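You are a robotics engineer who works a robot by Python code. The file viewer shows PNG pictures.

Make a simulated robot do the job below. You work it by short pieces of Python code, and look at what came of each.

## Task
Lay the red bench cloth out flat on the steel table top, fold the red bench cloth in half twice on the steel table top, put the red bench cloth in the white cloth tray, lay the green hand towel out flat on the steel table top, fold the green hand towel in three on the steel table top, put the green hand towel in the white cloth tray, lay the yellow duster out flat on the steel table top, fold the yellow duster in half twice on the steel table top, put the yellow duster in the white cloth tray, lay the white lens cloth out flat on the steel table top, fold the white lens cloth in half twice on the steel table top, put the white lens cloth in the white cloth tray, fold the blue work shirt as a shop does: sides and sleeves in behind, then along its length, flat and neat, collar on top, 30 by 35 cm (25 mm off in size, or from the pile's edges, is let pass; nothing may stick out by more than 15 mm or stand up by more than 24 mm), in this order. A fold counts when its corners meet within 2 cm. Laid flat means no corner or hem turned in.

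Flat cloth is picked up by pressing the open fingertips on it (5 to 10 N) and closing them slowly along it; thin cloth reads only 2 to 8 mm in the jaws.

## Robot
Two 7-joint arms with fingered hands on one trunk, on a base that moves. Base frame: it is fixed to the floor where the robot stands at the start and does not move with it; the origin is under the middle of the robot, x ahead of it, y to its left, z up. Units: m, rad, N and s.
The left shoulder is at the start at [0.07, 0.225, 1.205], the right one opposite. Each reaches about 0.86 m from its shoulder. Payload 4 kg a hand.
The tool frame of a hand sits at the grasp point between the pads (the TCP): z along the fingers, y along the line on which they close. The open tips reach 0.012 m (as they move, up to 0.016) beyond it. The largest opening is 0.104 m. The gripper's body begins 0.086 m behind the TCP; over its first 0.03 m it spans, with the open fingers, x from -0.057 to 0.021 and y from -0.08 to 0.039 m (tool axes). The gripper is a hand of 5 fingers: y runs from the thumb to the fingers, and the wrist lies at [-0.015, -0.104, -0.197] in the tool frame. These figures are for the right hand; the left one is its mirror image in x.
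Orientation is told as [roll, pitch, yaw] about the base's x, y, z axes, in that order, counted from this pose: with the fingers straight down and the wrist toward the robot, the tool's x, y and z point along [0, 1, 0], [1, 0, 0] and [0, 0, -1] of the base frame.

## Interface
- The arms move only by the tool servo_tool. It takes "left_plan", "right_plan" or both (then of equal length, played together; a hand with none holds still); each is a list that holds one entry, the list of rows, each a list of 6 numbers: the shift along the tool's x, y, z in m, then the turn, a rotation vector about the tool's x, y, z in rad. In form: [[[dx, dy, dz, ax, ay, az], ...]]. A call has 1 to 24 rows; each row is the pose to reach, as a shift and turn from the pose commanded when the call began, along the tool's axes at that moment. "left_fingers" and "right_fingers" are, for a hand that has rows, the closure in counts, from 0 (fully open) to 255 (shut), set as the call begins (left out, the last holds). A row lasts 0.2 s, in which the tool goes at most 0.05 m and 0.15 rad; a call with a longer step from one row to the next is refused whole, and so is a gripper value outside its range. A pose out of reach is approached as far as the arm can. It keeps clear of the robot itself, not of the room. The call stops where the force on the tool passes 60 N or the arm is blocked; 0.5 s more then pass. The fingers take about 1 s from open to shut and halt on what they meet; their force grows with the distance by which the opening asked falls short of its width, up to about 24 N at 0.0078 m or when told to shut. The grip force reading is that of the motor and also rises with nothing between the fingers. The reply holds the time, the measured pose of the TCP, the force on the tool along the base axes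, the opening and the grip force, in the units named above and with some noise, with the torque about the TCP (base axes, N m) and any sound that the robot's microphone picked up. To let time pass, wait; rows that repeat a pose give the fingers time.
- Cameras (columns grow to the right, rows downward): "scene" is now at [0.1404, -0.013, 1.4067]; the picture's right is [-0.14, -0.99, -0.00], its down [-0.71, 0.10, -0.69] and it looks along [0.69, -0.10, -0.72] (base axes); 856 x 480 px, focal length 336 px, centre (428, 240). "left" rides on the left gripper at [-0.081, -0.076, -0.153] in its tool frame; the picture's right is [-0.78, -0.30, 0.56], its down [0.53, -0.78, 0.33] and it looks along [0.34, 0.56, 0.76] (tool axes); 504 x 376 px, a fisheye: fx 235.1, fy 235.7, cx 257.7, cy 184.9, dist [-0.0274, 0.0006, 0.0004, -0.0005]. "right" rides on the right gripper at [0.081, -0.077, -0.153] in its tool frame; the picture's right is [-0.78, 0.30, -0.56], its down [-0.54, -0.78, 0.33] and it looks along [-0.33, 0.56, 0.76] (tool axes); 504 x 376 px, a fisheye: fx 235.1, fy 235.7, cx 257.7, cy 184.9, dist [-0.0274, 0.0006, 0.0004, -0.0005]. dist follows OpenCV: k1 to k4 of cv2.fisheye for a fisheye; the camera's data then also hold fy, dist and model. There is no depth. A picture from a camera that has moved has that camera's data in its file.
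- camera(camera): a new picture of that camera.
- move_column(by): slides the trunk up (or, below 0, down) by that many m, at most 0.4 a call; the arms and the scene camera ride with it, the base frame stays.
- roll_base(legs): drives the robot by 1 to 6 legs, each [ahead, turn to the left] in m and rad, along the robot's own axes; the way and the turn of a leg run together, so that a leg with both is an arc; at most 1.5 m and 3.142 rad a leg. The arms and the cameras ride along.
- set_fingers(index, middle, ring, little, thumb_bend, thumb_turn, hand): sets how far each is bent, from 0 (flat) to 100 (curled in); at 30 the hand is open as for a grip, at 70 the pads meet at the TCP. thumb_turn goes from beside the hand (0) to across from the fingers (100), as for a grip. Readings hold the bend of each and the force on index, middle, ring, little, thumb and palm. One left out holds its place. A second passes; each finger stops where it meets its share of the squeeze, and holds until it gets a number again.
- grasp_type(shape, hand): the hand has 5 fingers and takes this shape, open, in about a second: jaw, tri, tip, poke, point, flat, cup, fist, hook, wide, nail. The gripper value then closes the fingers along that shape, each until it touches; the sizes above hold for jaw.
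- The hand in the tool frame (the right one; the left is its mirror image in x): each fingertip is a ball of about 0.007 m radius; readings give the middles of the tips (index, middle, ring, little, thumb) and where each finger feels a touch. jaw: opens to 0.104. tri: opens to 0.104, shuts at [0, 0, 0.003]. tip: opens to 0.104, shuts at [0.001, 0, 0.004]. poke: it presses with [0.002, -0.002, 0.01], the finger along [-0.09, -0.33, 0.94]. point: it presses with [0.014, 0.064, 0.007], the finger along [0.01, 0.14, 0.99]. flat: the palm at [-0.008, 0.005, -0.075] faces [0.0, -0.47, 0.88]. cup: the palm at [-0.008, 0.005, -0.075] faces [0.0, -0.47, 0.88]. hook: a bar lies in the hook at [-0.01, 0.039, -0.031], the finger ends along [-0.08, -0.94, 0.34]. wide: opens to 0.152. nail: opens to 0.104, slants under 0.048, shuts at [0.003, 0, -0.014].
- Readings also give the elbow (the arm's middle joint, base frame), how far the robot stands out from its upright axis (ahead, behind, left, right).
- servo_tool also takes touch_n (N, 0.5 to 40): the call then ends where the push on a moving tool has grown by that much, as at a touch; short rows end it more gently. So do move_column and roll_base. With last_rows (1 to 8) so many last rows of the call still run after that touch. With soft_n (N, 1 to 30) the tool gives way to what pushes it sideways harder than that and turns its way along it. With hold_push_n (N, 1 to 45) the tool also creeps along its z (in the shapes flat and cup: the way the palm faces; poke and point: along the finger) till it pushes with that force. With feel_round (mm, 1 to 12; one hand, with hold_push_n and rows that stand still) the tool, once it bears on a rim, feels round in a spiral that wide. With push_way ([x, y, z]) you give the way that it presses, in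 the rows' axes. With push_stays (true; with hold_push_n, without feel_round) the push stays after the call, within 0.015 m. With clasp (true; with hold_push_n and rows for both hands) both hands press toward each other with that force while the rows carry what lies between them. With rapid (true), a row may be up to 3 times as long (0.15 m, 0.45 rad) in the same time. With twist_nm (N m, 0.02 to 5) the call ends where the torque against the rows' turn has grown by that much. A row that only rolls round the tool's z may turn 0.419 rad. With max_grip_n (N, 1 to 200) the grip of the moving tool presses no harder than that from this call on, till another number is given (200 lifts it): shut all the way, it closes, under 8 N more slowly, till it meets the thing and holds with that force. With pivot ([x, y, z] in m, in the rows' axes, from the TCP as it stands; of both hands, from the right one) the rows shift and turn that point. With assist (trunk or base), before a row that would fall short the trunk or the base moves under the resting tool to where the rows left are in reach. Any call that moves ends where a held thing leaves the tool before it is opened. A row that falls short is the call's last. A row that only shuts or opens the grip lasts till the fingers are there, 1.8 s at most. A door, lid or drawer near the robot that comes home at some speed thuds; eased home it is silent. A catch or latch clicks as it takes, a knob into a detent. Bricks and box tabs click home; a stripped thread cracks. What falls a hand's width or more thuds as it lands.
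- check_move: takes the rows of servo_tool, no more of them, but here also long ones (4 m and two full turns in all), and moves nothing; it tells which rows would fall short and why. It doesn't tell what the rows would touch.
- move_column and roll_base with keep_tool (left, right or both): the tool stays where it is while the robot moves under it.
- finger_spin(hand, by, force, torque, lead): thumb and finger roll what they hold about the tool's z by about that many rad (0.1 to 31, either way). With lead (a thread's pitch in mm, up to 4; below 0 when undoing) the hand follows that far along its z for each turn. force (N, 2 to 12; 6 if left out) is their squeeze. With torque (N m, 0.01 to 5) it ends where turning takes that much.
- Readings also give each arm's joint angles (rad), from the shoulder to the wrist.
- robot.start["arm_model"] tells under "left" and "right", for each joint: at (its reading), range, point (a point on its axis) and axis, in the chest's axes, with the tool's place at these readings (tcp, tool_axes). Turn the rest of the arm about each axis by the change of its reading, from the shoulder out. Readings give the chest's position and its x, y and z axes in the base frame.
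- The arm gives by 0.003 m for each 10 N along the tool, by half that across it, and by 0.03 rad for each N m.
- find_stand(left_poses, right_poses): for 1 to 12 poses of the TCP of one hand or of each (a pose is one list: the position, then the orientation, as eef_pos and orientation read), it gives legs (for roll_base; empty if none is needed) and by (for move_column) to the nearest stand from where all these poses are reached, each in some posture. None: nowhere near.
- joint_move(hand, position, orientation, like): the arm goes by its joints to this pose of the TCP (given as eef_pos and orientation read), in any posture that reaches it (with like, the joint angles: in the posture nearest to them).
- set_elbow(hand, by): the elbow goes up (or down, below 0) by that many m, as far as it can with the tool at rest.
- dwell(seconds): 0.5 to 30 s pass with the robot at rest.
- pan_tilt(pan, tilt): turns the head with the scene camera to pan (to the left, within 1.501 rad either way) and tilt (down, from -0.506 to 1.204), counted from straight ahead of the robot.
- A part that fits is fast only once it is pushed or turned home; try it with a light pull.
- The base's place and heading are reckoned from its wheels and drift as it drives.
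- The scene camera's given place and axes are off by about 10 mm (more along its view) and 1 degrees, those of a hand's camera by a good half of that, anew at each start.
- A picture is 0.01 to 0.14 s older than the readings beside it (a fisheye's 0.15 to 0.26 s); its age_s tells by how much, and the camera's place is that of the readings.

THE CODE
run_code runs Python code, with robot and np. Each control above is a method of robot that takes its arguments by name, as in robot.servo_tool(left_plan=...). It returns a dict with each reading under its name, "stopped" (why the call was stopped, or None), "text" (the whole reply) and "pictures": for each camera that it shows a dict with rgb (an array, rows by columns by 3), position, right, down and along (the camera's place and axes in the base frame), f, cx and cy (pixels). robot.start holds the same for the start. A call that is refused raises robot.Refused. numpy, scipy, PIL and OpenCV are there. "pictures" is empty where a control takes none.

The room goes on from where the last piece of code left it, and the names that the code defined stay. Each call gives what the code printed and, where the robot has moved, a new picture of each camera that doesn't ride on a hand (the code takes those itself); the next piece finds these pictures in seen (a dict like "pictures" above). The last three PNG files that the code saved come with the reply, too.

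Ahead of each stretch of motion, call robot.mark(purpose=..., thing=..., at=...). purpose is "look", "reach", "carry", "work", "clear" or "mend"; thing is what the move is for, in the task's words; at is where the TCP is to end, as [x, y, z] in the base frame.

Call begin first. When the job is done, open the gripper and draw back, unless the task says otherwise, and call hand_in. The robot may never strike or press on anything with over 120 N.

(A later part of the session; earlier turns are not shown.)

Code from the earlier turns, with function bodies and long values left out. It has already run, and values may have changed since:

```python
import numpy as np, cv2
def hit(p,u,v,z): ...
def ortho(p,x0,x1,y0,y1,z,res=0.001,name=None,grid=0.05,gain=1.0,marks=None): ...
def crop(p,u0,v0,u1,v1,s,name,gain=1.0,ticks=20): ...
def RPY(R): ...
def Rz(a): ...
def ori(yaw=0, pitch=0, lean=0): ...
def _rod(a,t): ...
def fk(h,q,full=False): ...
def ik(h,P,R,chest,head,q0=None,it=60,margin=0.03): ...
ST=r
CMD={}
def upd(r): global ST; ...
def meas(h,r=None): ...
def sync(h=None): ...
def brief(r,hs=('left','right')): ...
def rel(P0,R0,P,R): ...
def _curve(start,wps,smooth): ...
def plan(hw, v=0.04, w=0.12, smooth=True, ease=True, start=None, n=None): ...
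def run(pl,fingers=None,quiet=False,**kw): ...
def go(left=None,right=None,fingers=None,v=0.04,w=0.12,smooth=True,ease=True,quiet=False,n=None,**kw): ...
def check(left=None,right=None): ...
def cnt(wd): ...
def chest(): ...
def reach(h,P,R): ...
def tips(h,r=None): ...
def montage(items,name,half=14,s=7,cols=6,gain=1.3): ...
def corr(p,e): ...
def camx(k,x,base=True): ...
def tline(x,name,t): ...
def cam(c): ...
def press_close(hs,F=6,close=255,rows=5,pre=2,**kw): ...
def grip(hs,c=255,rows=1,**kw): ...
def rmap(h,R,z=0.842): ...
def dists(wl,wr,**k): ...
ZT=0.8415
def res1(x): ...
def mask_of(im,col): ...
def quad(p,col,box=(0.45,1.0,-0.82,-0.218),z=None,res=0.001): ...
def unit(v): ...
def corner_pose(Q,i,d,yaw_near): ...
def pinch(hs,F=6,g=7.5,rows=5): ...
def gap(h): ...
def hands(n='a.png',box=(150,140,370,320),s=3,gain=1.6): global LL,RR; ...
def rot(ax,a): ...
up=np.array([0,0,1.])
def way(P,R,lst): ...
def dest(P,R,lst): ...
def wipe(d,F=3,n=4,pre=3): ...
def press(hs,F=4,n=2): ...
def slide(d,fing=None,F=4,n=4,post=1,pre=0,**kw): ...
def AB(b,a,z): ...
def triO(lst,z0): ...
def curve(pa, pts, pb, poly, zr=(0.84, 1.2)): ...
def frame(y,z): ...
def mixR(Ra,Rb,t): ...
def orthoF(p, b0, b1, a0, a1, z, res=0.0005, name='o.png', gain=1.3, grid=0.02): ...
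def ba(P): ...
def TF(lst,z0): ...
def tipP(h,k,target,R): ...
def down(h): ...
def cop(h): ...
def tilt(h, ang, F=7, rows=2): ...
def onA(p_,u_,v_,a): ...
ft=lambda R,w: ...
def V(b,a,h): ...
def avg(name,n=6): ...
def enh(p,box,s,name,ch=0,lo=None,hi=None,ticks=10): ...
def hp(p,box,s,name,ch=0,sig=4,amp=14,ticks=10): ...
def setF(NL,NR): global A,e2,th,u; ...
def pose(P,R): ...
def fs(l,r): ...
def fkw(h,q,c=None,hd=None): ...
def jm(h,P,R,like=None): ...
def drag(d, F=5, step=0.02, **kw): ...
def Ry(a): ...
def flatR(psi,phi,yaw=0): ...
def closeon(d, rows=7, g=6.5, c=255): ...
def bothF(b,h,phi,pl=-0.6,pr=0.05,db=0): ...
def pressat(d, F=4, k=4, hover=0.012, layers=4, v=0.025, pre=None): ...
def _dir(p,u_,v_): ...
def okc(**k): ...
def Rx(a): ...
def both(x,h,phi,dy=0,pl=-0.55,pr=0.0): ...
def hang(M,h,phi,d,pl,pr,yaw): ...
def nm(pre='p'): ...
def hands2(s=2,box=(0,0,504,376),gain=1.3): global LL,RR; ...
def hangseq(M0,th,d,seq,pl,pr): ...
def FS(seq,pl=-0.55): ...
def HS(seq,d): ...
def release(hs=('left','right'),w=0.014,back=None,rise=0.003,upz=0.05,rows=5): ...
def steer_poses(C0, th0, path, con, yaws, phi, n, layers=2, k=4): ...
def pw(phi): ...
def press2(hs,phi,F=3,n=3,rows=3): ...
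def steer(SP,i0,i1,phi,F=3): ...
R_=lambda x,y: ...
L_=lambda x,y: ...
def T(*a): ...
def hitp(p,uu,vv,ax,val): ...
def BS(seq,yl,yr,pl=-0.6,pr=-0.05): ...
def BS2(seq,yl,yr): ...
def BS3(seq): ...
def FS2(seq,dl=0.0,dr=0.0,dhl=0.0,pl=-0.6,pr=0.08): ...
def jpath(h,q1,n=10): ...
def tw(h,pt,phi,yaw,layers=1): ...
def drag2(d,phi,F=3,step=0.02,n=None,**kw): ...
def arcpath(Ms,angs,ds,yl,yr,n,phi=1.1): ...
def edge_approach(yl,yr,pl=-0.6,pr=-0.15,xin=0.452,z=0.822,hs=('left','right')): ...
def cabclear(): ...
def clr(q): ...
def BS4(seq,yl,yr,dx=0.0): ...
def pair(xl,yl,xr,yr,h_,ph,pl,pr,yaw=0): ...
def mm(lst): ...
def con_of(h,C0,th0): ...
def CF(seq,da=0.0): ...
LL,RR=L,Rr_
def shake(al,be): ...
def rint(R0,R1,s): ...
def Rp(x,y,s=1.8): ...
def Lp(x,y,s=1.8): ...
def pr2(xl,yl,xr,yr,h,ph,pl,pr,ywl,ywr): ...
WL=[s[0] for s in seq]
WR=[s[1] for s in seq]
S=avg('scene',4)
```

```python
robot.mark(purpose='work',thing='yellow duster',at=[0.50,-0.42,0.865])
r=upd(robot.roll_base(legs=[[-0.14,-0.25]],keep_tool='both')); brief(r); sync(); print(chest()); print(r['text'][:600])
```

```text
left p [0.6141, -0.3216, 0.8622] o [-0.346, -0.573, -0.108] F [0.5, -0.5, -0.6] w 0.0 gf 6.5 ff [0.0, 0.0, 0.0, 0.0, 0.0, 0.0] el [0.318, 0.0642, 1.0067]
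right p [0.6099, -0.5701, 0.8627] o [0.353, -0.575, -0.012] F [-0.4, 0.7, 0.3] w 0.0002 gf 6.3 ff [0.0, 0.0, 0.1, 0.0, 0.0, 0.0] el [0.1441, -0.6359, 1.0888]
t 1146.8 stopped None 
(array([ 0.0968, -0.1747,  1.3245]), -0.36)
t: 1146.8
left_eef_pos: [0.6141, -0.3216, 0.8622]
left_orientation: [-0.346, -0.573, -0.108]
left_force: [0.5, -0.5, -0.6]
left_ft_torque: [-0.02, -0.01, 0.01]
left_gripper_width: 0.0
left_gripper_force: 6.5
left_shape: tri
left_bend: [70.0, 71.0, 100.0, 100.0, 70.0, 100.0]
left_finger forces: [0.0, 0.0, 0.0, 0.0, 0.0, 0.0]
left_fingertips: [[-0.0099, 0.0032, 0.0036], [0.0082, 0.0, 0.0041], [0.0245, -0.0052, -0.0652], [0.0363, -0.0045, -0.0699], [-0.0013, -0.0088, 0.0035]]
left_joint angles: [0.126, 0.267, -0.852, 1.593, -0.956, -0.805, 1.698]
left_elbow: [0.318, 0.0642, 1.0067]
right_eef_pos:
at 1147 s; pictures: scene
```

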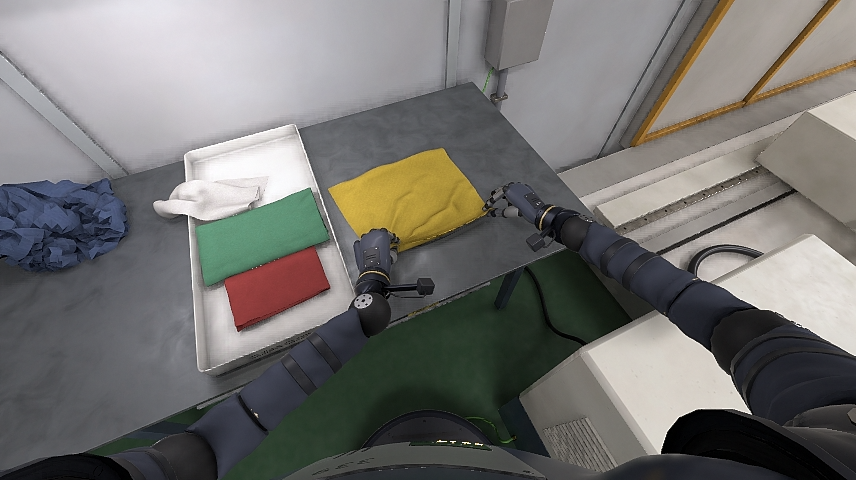

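```python
seq=[pr2(0.56,-0.308,0.56,-0.562,0.024,1.0,-0.35,0.3,-0.1,0.0),pr2(0.512,-0.297,0.508,-0.552,0.024,1.0,-0.35,0.25,-0.1,0.0)]
WL=[s[0] for s in seq]; WR=[s[1] for s in seq]
r=go(left=WL,right=WR,v=0.02); print(cabclear())
S=avg('scene',3); ortho(S,0.42,0.92,-0.70,-0.15,ZT+0.002,res=0.0005,name=nm('o')); hands2(s=1.8)
```

```text
left p [0.5121, -0.2978, 0.8661] o [-0.345, -0.57, -0.1] F [0.0, -2.2, 0.0] w 0.0 gf 6.3 ff [0.0, 0.1, 0.0, 0.0, 0.0, 0.0] el [0.2522, 0.0955, 1.007]
right p [0.5077, -0.5531, 0.8644] o [0.259, -0.574, -0.004] F [0.7, 1.6, -0.1] w 0.0002 gf 6.6 ff [0.0, 0.0, 0.1, 0.0, 0.0, 0.0] el [0.0364, -0.6394, 1.0901]
t 1149.1 stopped None 
0.108
at 1149 s; pictures: scene, o256.png, h257.png
```

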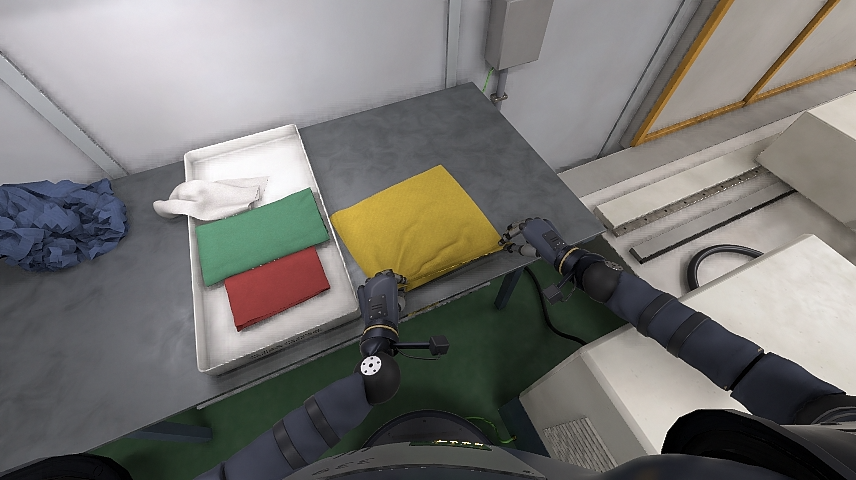

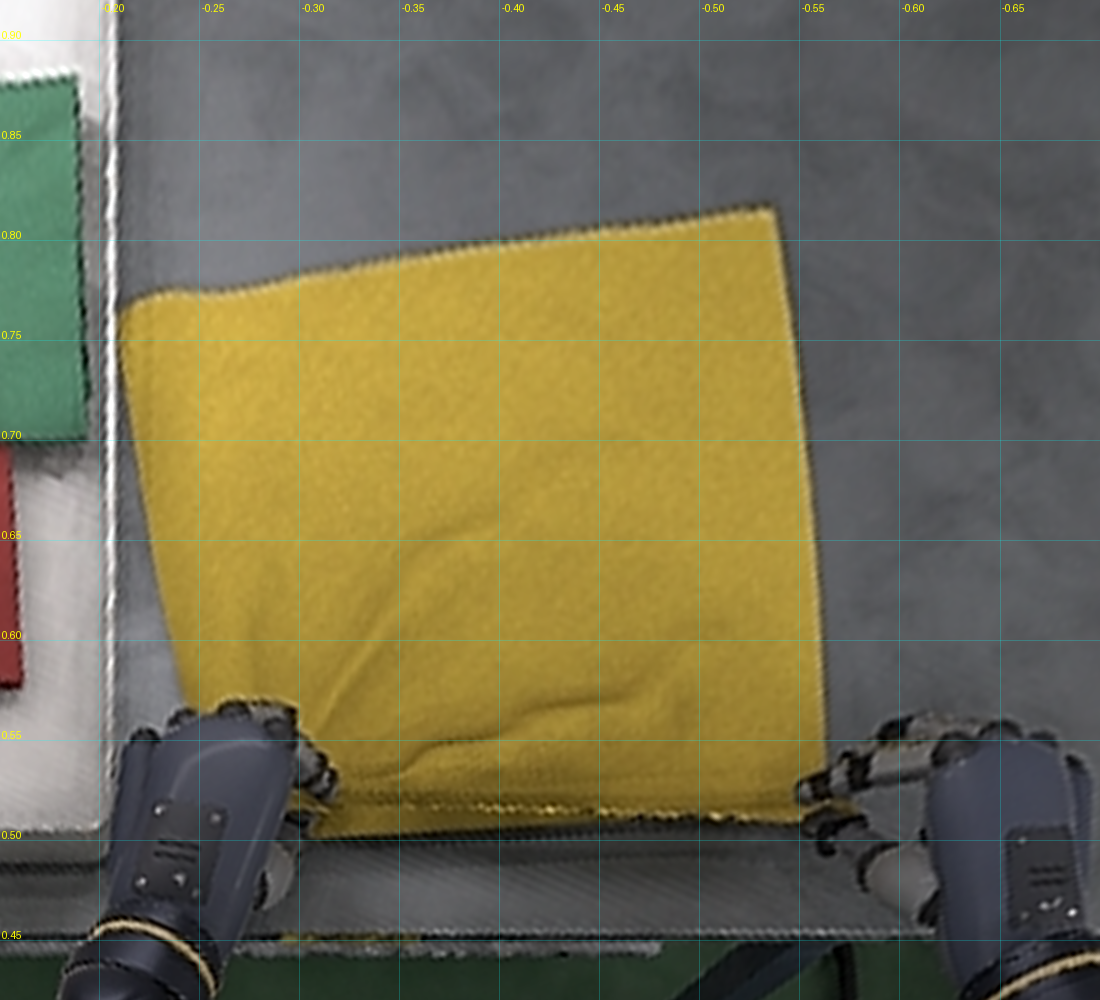

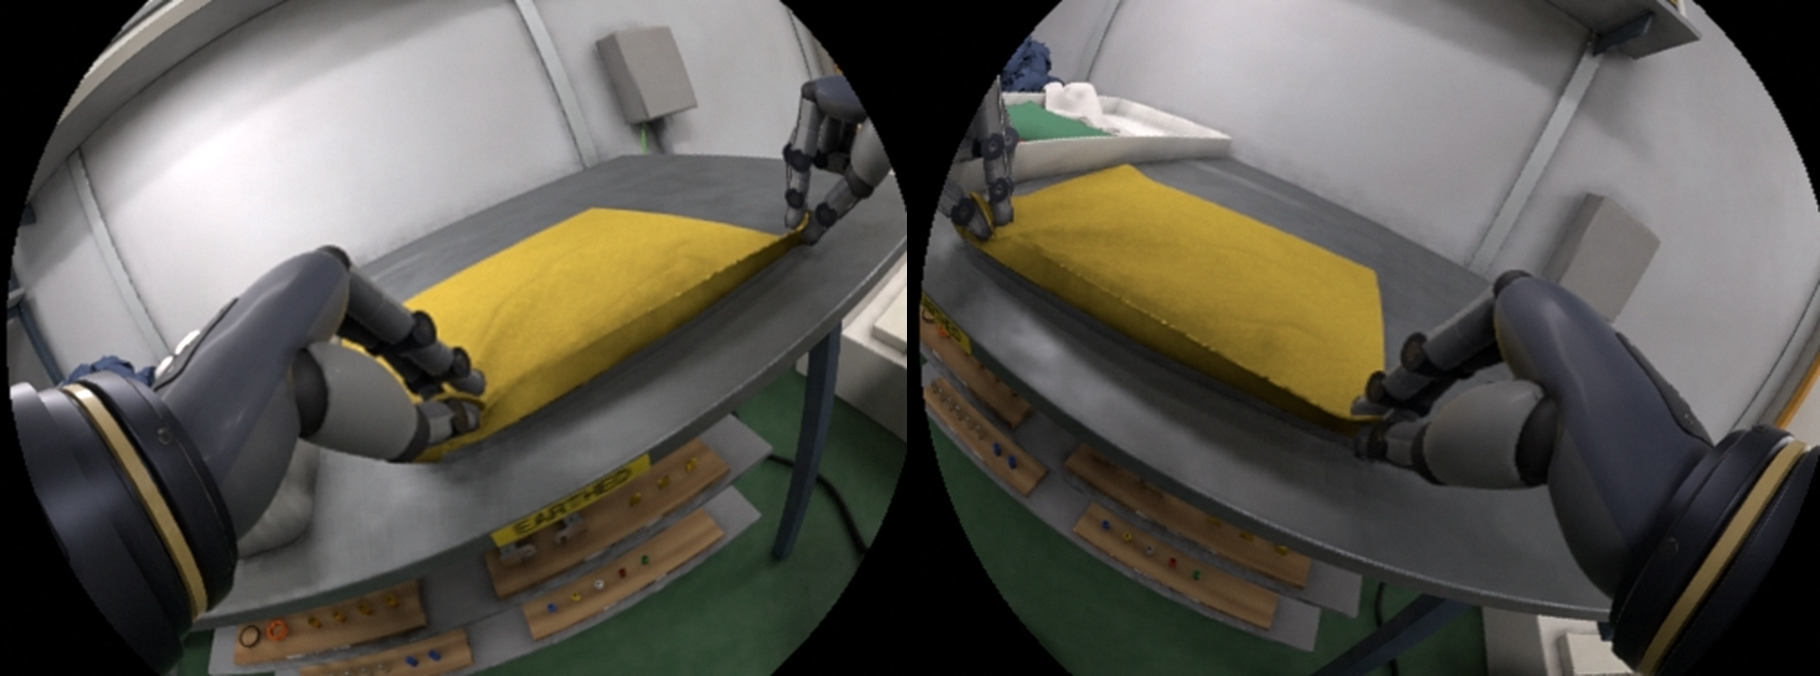

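```python
robot.mark(purpose='clear',thing='yellow duster',at=[0.44,-0.42,0.93])
release(w=0.024,rise=0.002)
PL,RL=CMD['left']; PR,RR_=CMD['right']
r=go(left=[(PL+np.array([-0.035,0.008,0.0]),RL),(PL+np.array([-0.075,0.012,0.012]),RL),(PL+np.array([-0.085,0.012,0.06]),RL)],
     right=[(PR+np.array([-0.025,-0.008,0.004]),RR_),(PR+np.array([-0.05,-0.005,0.02]),RR_),(PR+np.array([-0.055,0.005,0.06]),RR_)],v=0.025); print(cabclear())
S=avg('scene',3); ortho(S,0.40,0.90,-0.70,-0.15,ZT+0.002,res=0.0005,name=nm('o')); hands2(s=1.8)
```

```text
[[0.0401, 0.0393], [0.0406, 0.0408]]
left p [0.4262, -0.2858, 0.9295] o [-0.342, -0.569, -0.1] F [-1.0, 0.3, -0.1] w 0.0249 gf 0.0 ff [0.1, 0.0, 0.1, 0.0, 0.0, 0.0] el [0.1959, 0.1188, 1.0111]
right p [0.4523, -0.5462, 0.9264] o [0.259, -0.573, -0.004] F [-0.3, 0.4, 0.0] w 0.0241 gf 0.0 ff [0.0, 0.0, 0.0, 0.0, 0.1, 0.1] el [-0.02, -0.6638, 1.1383]
t 1152.8 stopped None 
0.146
at 1153 s; pictures: scene, o258.png, h259.png
```

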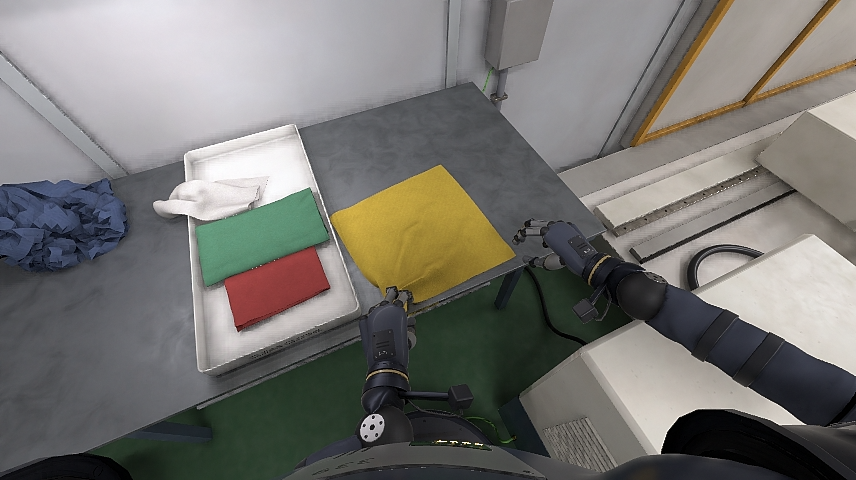

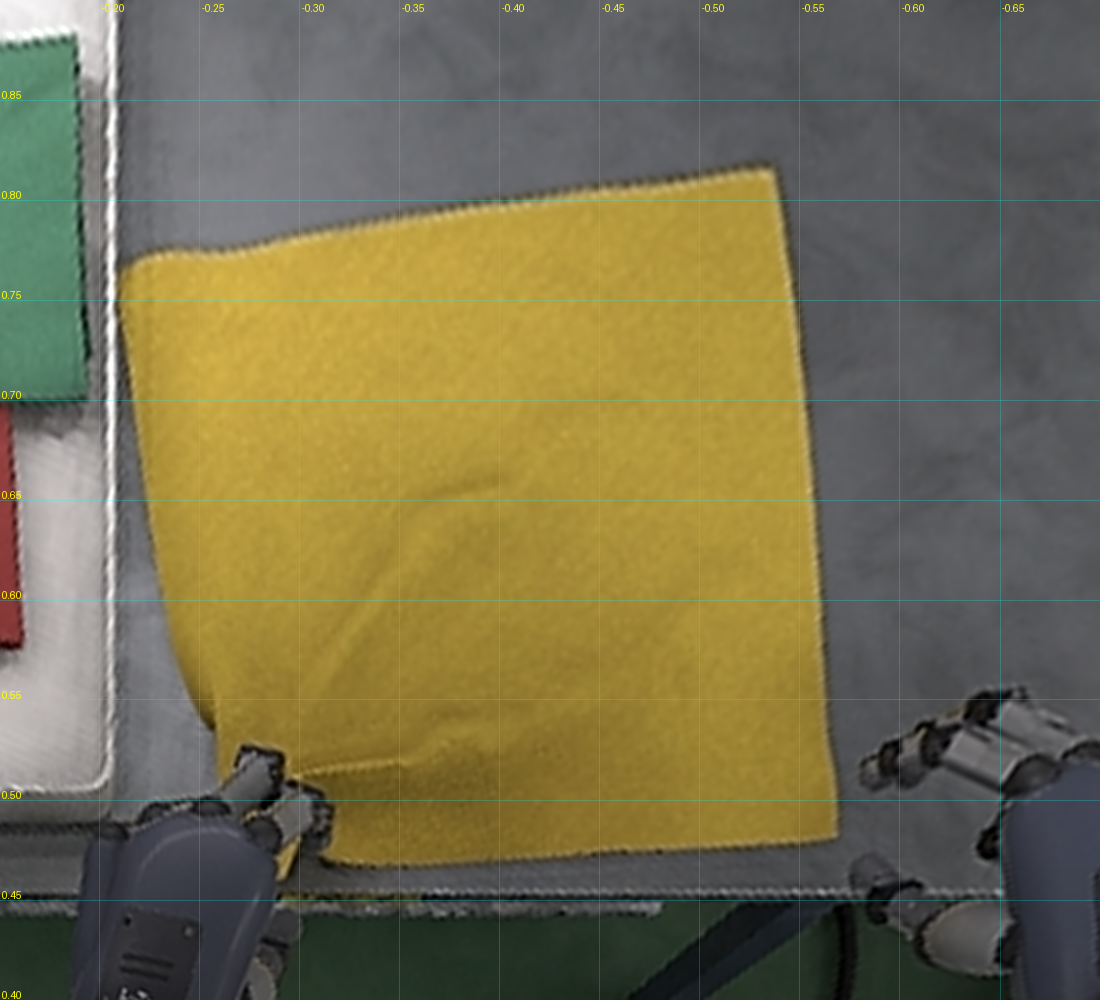

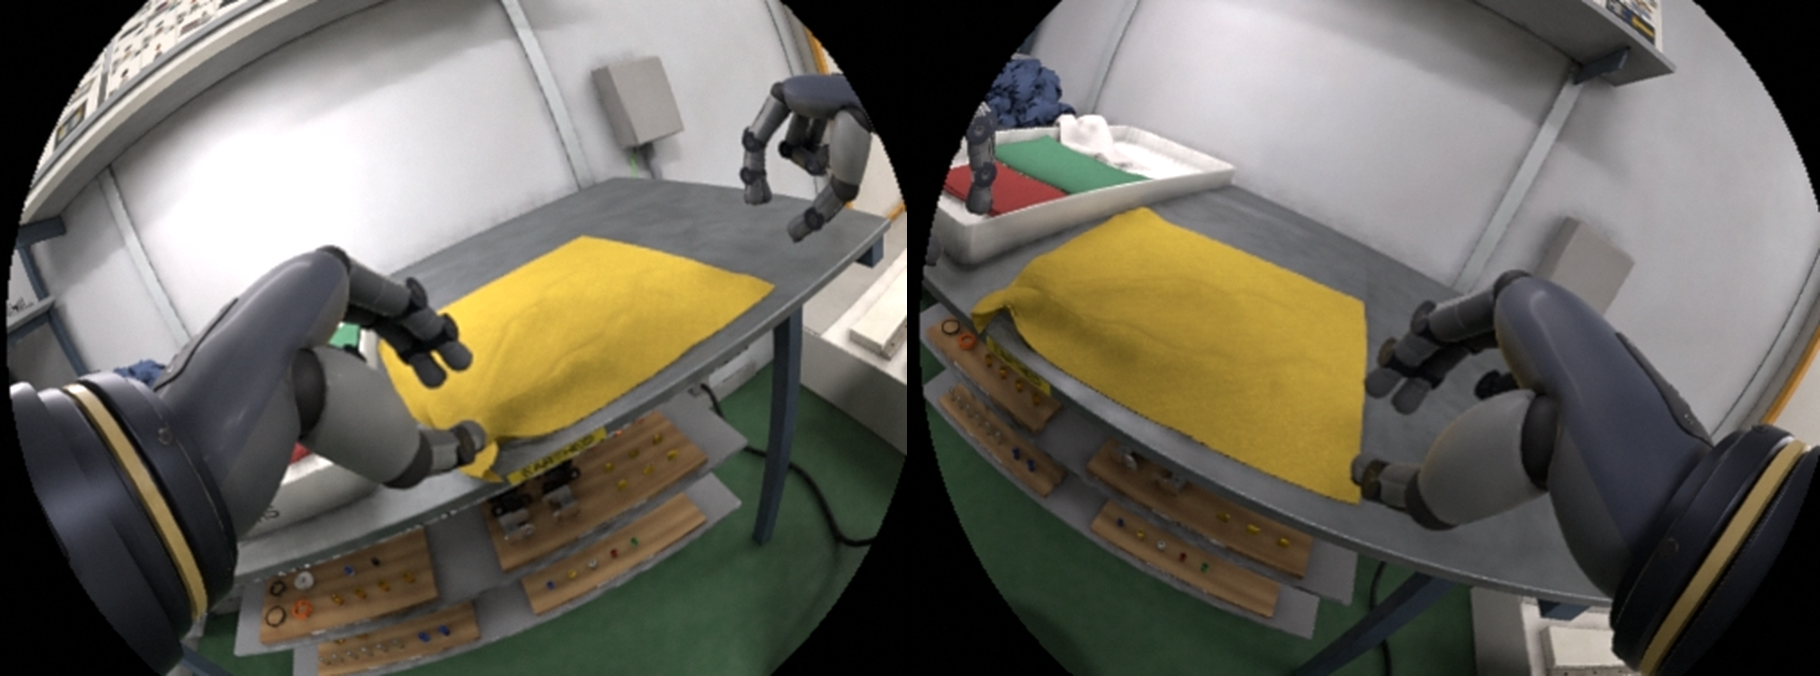

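```python
RR=avg('right',3); crop(RR,10,110,130,230,8,nm('c'),gain=1.4); LL=avg('left',3); crop(LL,200,200,320,290,8,nm('c'),gain=1.1)
```

```text
at 1153 s; pictures: c260.png, c261.png
```

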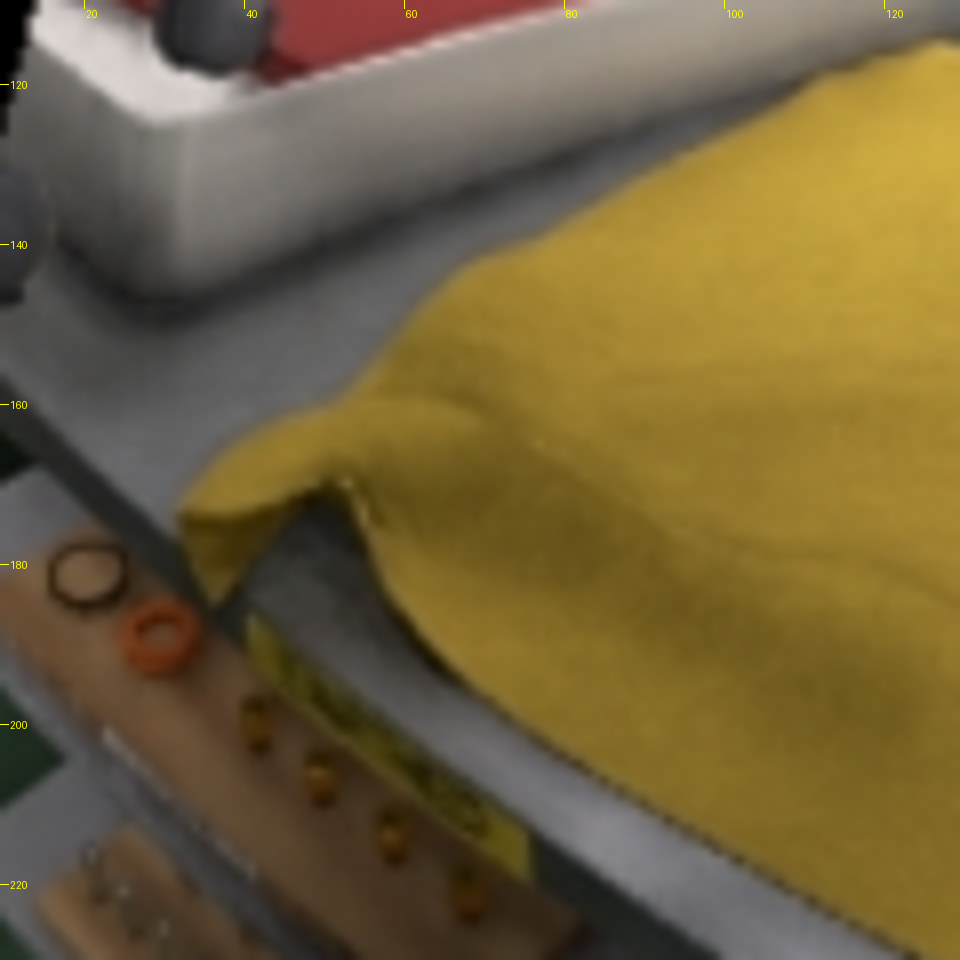

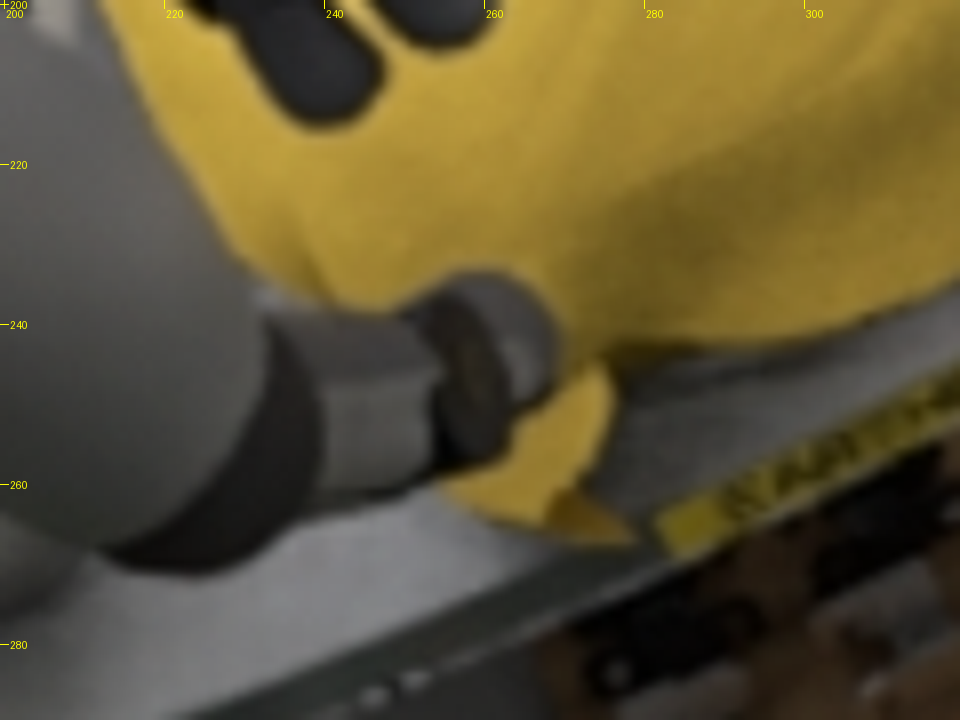

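```python
T((RR,52.5,169.5),(LL,275.5,245)); T((RR,36.5,185),(LL,279,267)); T((RR,32,174),(LL,268,263)); T((RR,32,174),(LL,254,260))
print(hit(RR,65,194,ZT+0.002),hit(LL,300,243,ZT+0.002),hit(RR,58,183,ZT+0.004))
print(tips('left')); print(ST['left_fingertips'], ST['left_bend'])
```

```text
[ 0.4759 -0.2936  0.8554] [0.001, 0.001]
[ 0.4512 -0.2865  0.8416] [0.0002, 0.0002]
[ 0.4504 -0.2779  0.8544] [0.0009, 0.0009]
[ 0.4618 -0.265   0.8499] [0.0068, 0.0068]
[ 0.4673 -0.3302  0.8435] [ 0.4714 -0.3213  0.8435] [ 0.4734 -0.3093  0.8455]
[[ 0.4419 -0.2962  0.9393]
 [ 0.4455 -0.2813  0.9345]
 [ 0.4012 -0.2412  0.9621]
 [ 0.3993 -0.2291  0.963 ]
 [ 0.4107 -0.2851  0.9167]]
[[-0.008, 0.0193, 0.0036], [0.008, 0.0185, 0.0034], [0.0249, -0.0071, -0.0548], [0.0353, -0.0093, -0.0611], [0.0, -0.02, 0.0026]] [61.0, 60.0, 95.0, 96.0, 60.0, 100.0]
at 1153 s; pictures: none, as the robot has not moved
```

```python
ph=1.15
PLt,RLt=tw('left',(0.705,-0.262),ph,-0.35); PRt,RRt=tw('right',(0.715,-0.495),ph,-0.1)
d=np.array([0.055,-0.045,0])
print(okc(left=[(PLt+up*0.05,RLt),(PLt,RLt),(PLt+d,RLt)],right=[(PRt+up*0.05,RRt),(PRt,RRt),(PRt+d,RRt)]))
```

```text
True
at 1153 s; pictures: scene
```

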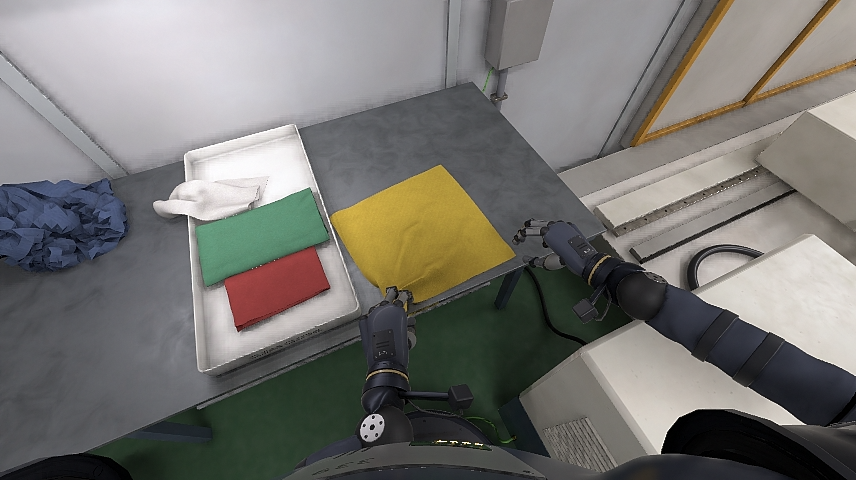

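```python
PLt,RLt=tw('left',(0.705,-0.275),ph,-0.25)
robot.mark(purpose='work',thing='yellow duster',at=[0.76,-0.43,0.86])
r=go(left=[(PLt+np.array([-0.04,0,0.045]),RLt),(PLt+up*0.003,RLt)],right=[(PRt+np.array([-0.04,0,0.045]),RRt),(PRt+up*0.003,RRt)],v=0.04)
press2(('left','right'),ph)
r=drag2({'left':(d,0),'right':(d,0)},ph)
S=avg('scene',3); ortho(S,0.40,0.90,-0.70,-0.15,ZT+0.002,res=0.0005,name=nm('o')); hands2(s=1.8)
```

```text
left p [0.7231, -0.2791, 0.8616] o [-0.009, -0.419, -0.247] F [1.5, 0.2, 0.1] w 0.0249 gf 0.0 ff [0.1, 0.0, 0.0, 0.0, 0.0, 0.1] el [0.3845, 0.0381, 1.0268]
right p [0.7325, -0.4972, 0.8634] o [-0.005, -0.42, -0.099] F [0.8, 0.0, 0.9] w 0.0241 gf 0.1 ff [0.0, 0.0, 0.1, 0.0, 0.0, 0.0] el [0.266, -0.5611, 1.0967]
t 1155.3 stopped None 
press [([0.7224, -0.2776, 0.8605], [-1.3, 0.0, 4.3], [0.1, 0.1, 0.0, 0.0, 3.4, 0.0]), ([0.7313, -0.4973, 0.8613], [-0.5, -0.2, 1.9], [0.0, 0.0, 0.0, 0.0, 0.0, 0.1])]
left p [0.7771, -0.3223, 0.8608] o [-0.006, -0.417, -0.248] F [-0.7, 0.6, 2.5] w 0.0244 gf 0.1 ff [0.0, 0.1, 0.0, 0.1, 2.1, 0.0] el [0.4237, -0.0222, 1.048]
right p [0.7861, -0.5421, 0.8597] o [-0.006, -0.421, -0.097] F [0.0, 0.6, 2.5] w 0.026 gf 0.1 ff [0.0, 0.0, 0.0, 0.0, 0.0, 0.1] el [0.3386, -0.5202, 1.1417]
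t 1157.8 stopped None
at 1158 s; pictures: scene, o262.png, h263.png
```

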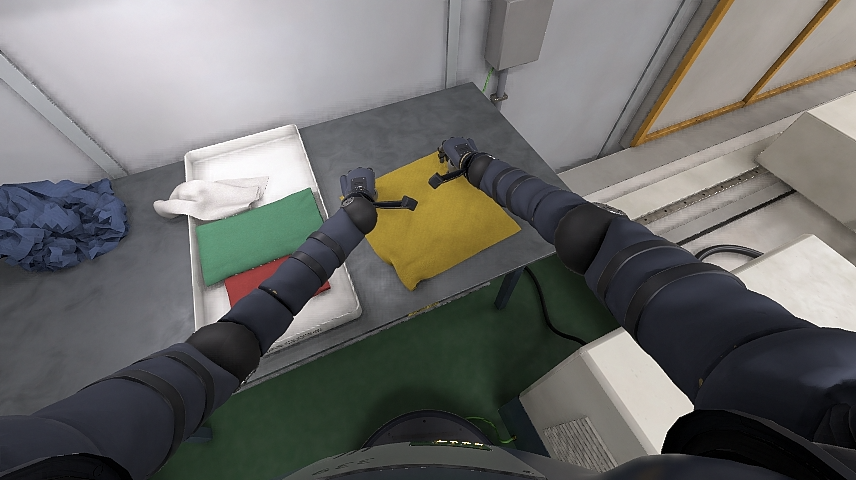

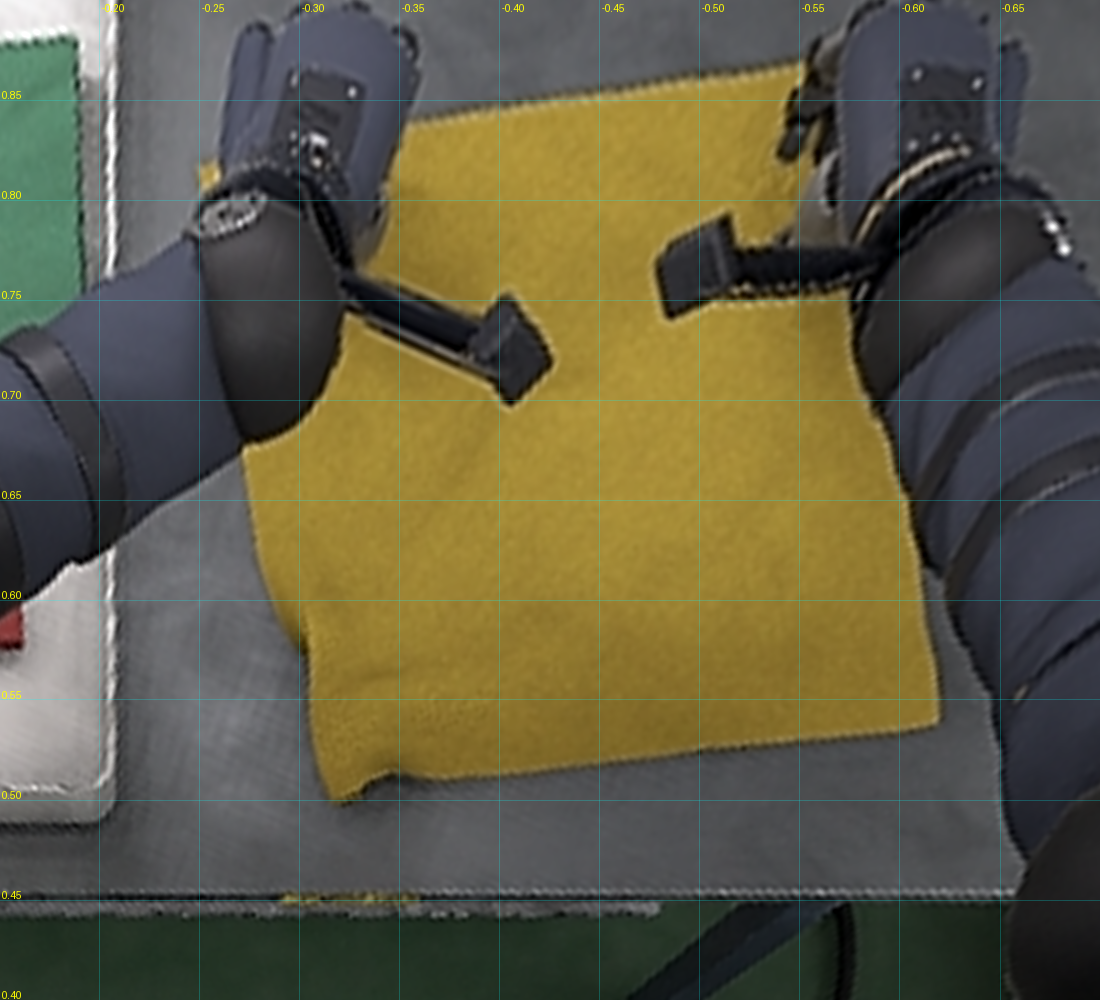

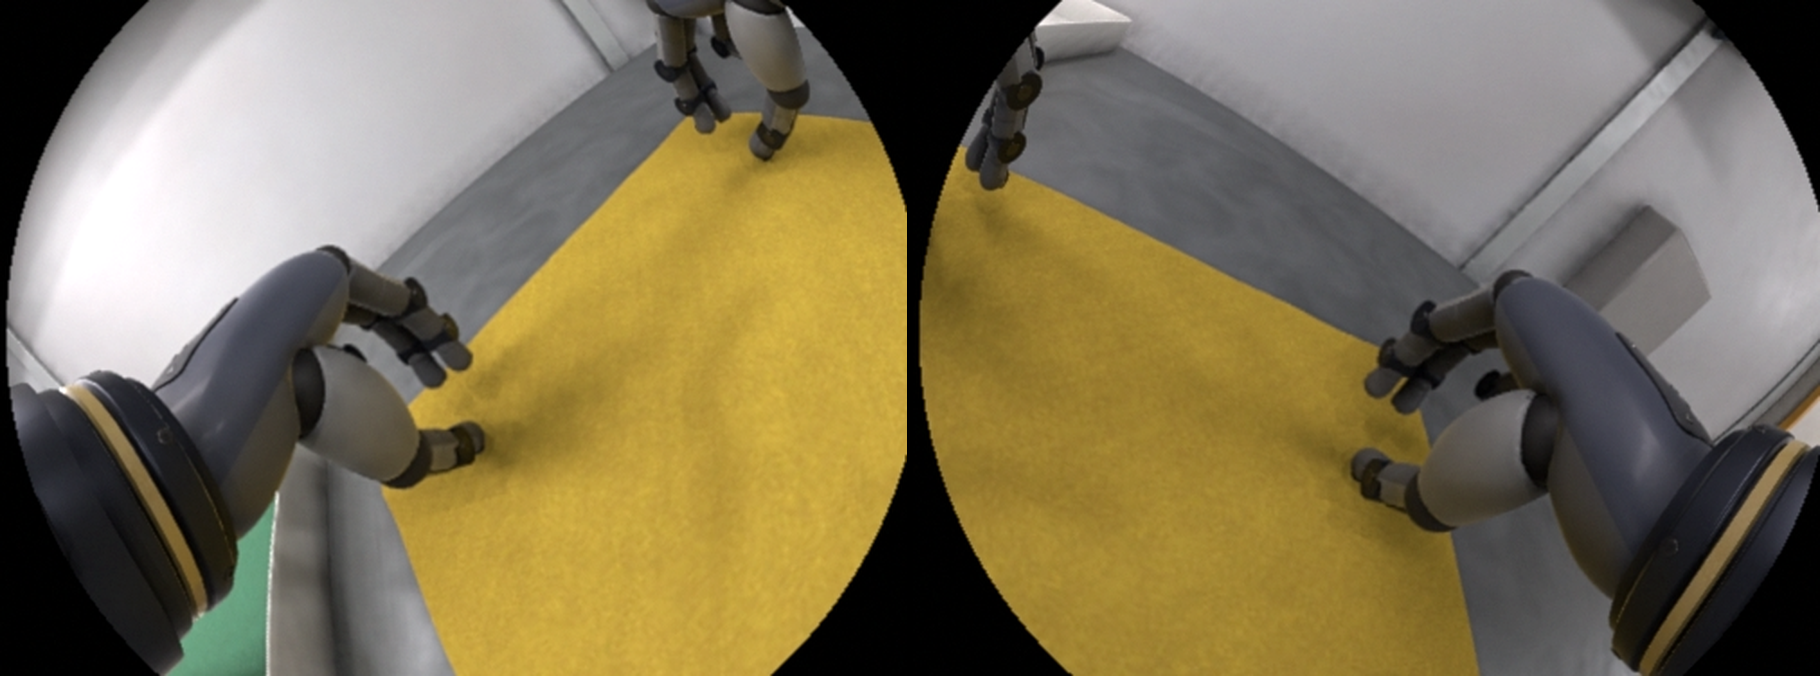

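```python
robot.mark(purpose='work',thing='yellow duster',at=[0.48,-0.345,0.87])
PL,RL=meas('left'); PR,RR_=meas('right')
Rs=flatR(0,0.8,-0.15); Ps=tipP('left',4,[0.462,-0.342,ZT+0.035],Rs)
Rh=flatR(0,1.15,0.2); Ph=tipP('right',4,[0.575,-0.575,ZT+0.05],Rh)
r=go(left=[(PL+up*0.04,RL),(np.array([0.58,-0.33,0.92]),flatR(0,0.95,-0.2)),(Ps,Rs)],right=[(PR+up*0.04,RR_),(np.array([0.68,-0.56,0.915]),flatR(0,1.15,0.05)),(Ph,Rh)],v=0.045)
S=avg('scene',3); ortho(S,0.42,0.92,-0.70,-0.15,ZT+0.002,res=0.0005,name=nm('o')); hands2(s=1.8)
LL=avg('left',3); crop(LL,190,170,350,280,7,nm('c'),gain=1.1)
```

```text
left p [0.4726, -0.3454, 0.8883] o [0.007, -0.774, -0.155] F [-0.5, 0.1, -0.8] w 0.0242 gf 0.0 ff [0.1, 0.1, 0.0, 0.0, 0.0, 0.0] el [0.2383, 0.0102, 0.9954]
right p [0.5939, -0.574, 0.8999] o [-0.001, -0.416, 0.198] F [0.1, -0.1, 0.2] w 0.0238 gf 0.1 ff [0.0, 0.0, 0.0, 0.0, 0.1, 0.1] el [0.1549, -0.6934, 1.1729]
t 1160.7 stopped None
at 1161 s; pictures: scene, o264.png, h265.png, c266.png
```

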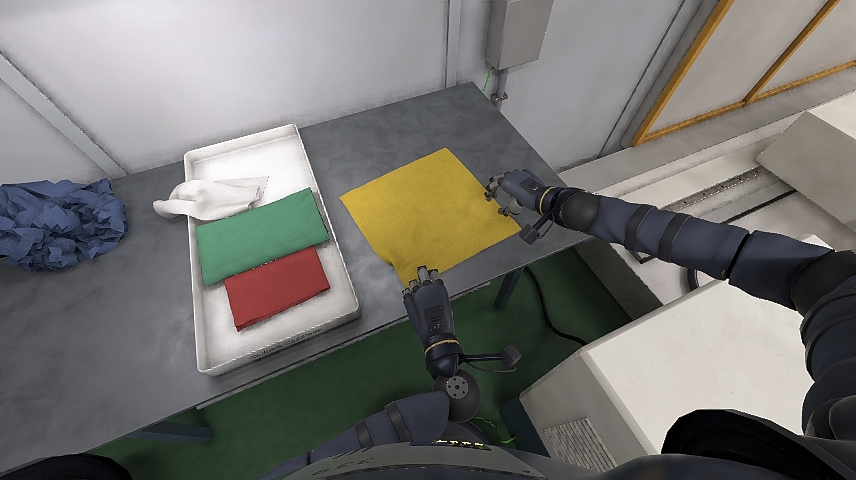

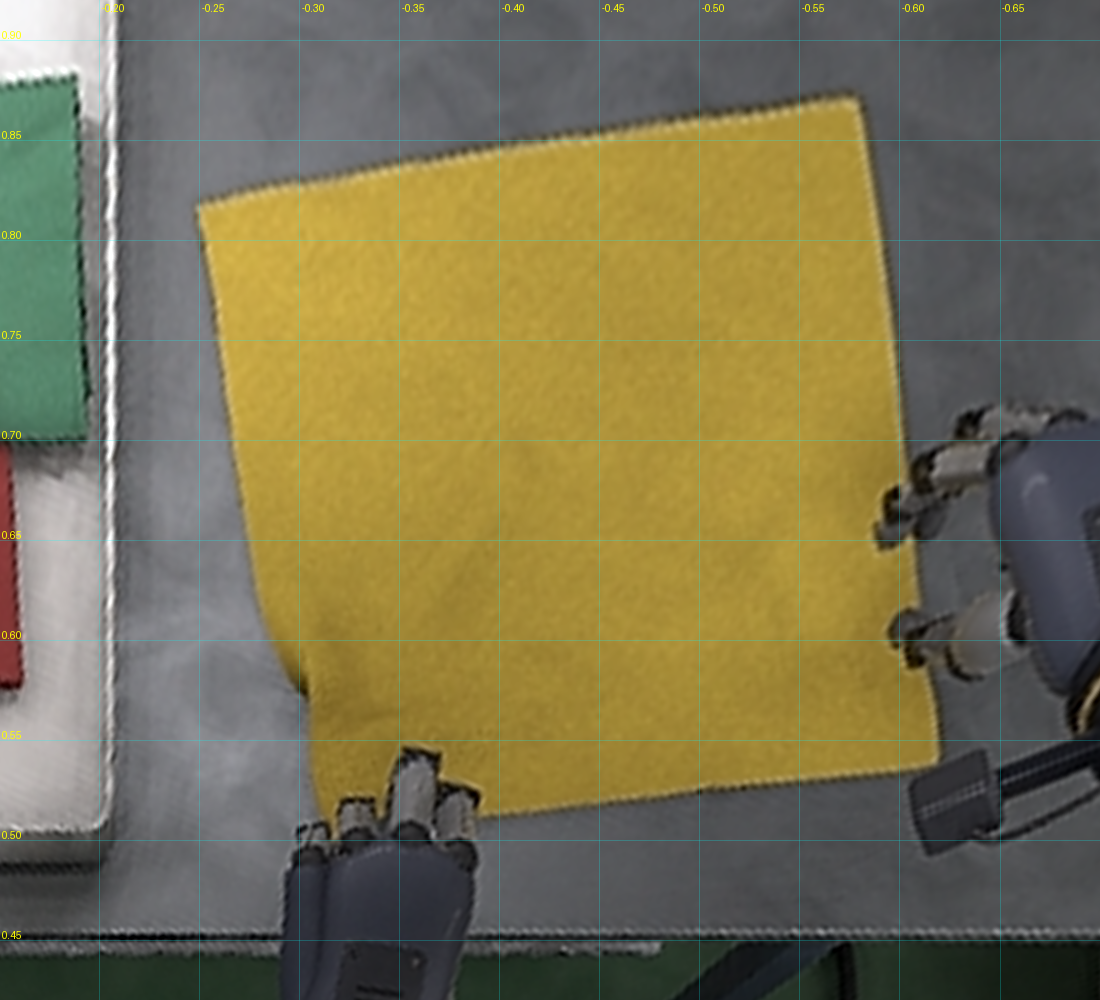

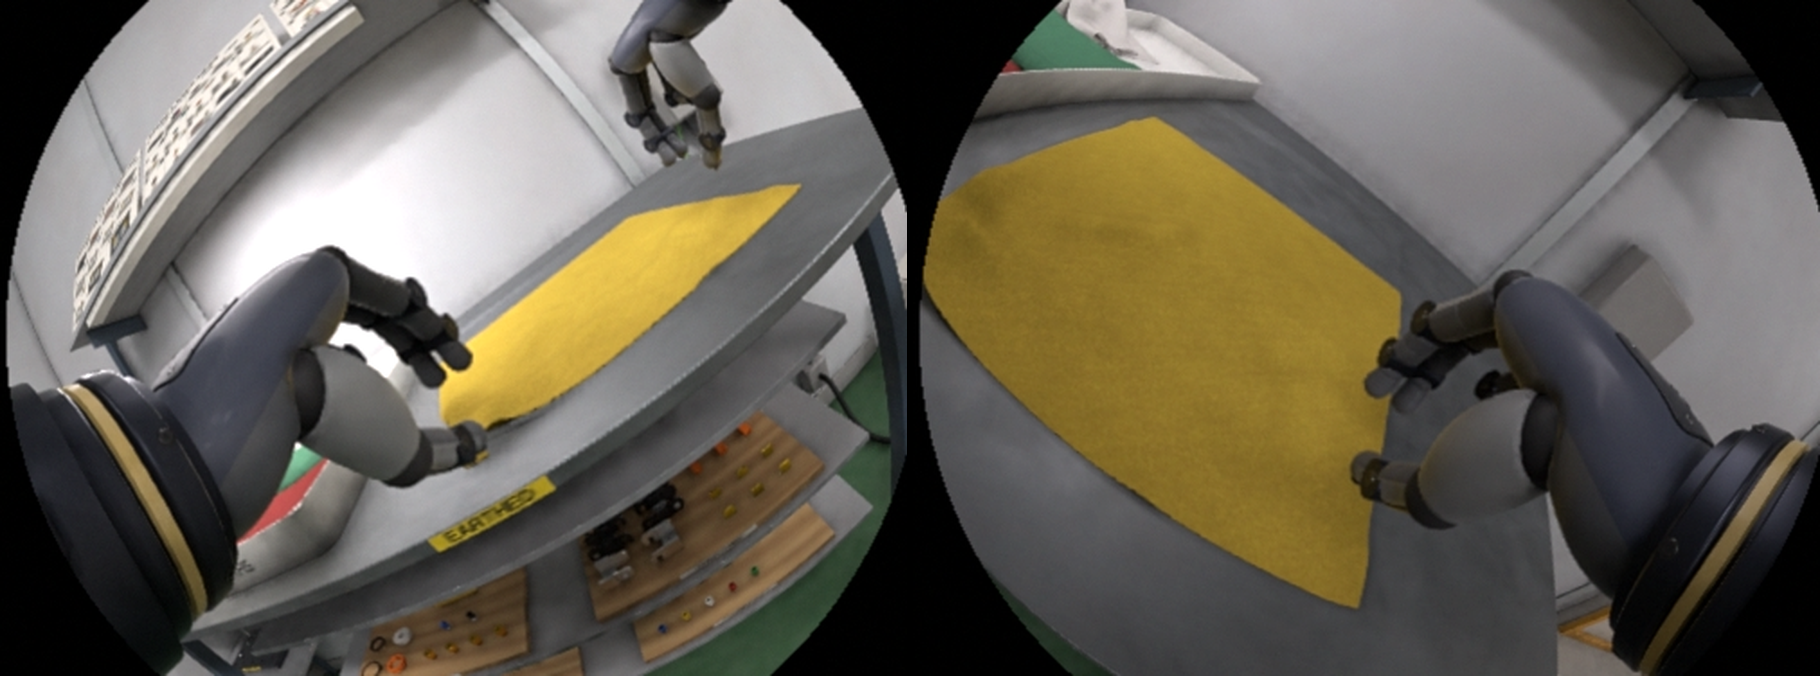

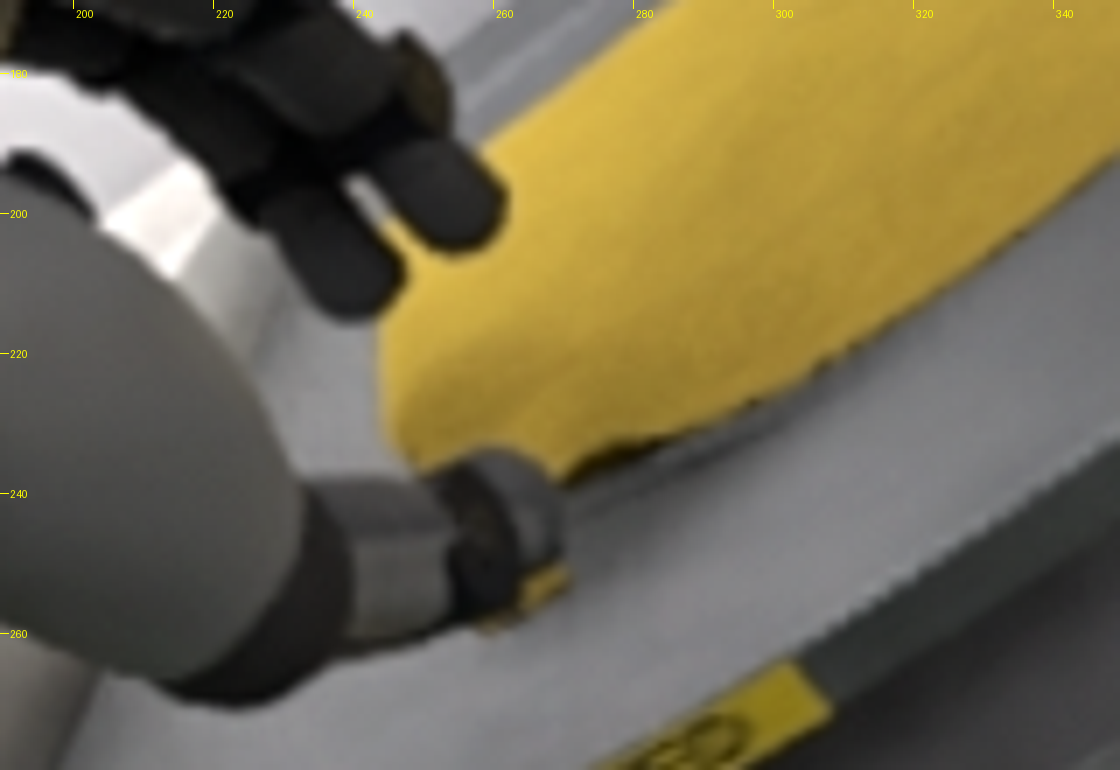

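```python
print(hit(LL,269,252,ZT+0.002),hit(LL,259,259,ZT+0.002),hitp(LL,279,233,0,0.507),hitp(LL,272,237,0,0.505),hitp(LL,290,230,0,0.509))
Ps=tipP('left',4,[0.482,-0.343,ZT+0.0085],Rs)
r=go(left=[(Ps,Rs)],v=0.02); print(tips('left')[4])
LL=avg('left',3); crop(LL,190,170,350,280,7,nm('c'),gain=1.1)
```

```text
[ 0.4973 -0.3297  0.8435] [ 0.4957 -0.317   0.8435] [ 0.507  -0.3479  0.8511] [ 0.505  -0.3401  0.8525] [ 0.509  -0.3585  0.8462]
left p [0.4929, -0.3462, 0.8637] o [0.005, -0.776, -0.155] F [0.9, 0.5, 0.4] w 0.0234 gf 0.1 ff [0.1, 0.1, 0.0, 0.0, 1.8, 0.0] el [0.2496, 0.003, 0.994]
t 1161.6 stopped None 
[ 0.4822 -0.3444  0.8482]
at 1162 s; pictures: scene, c267.png
```

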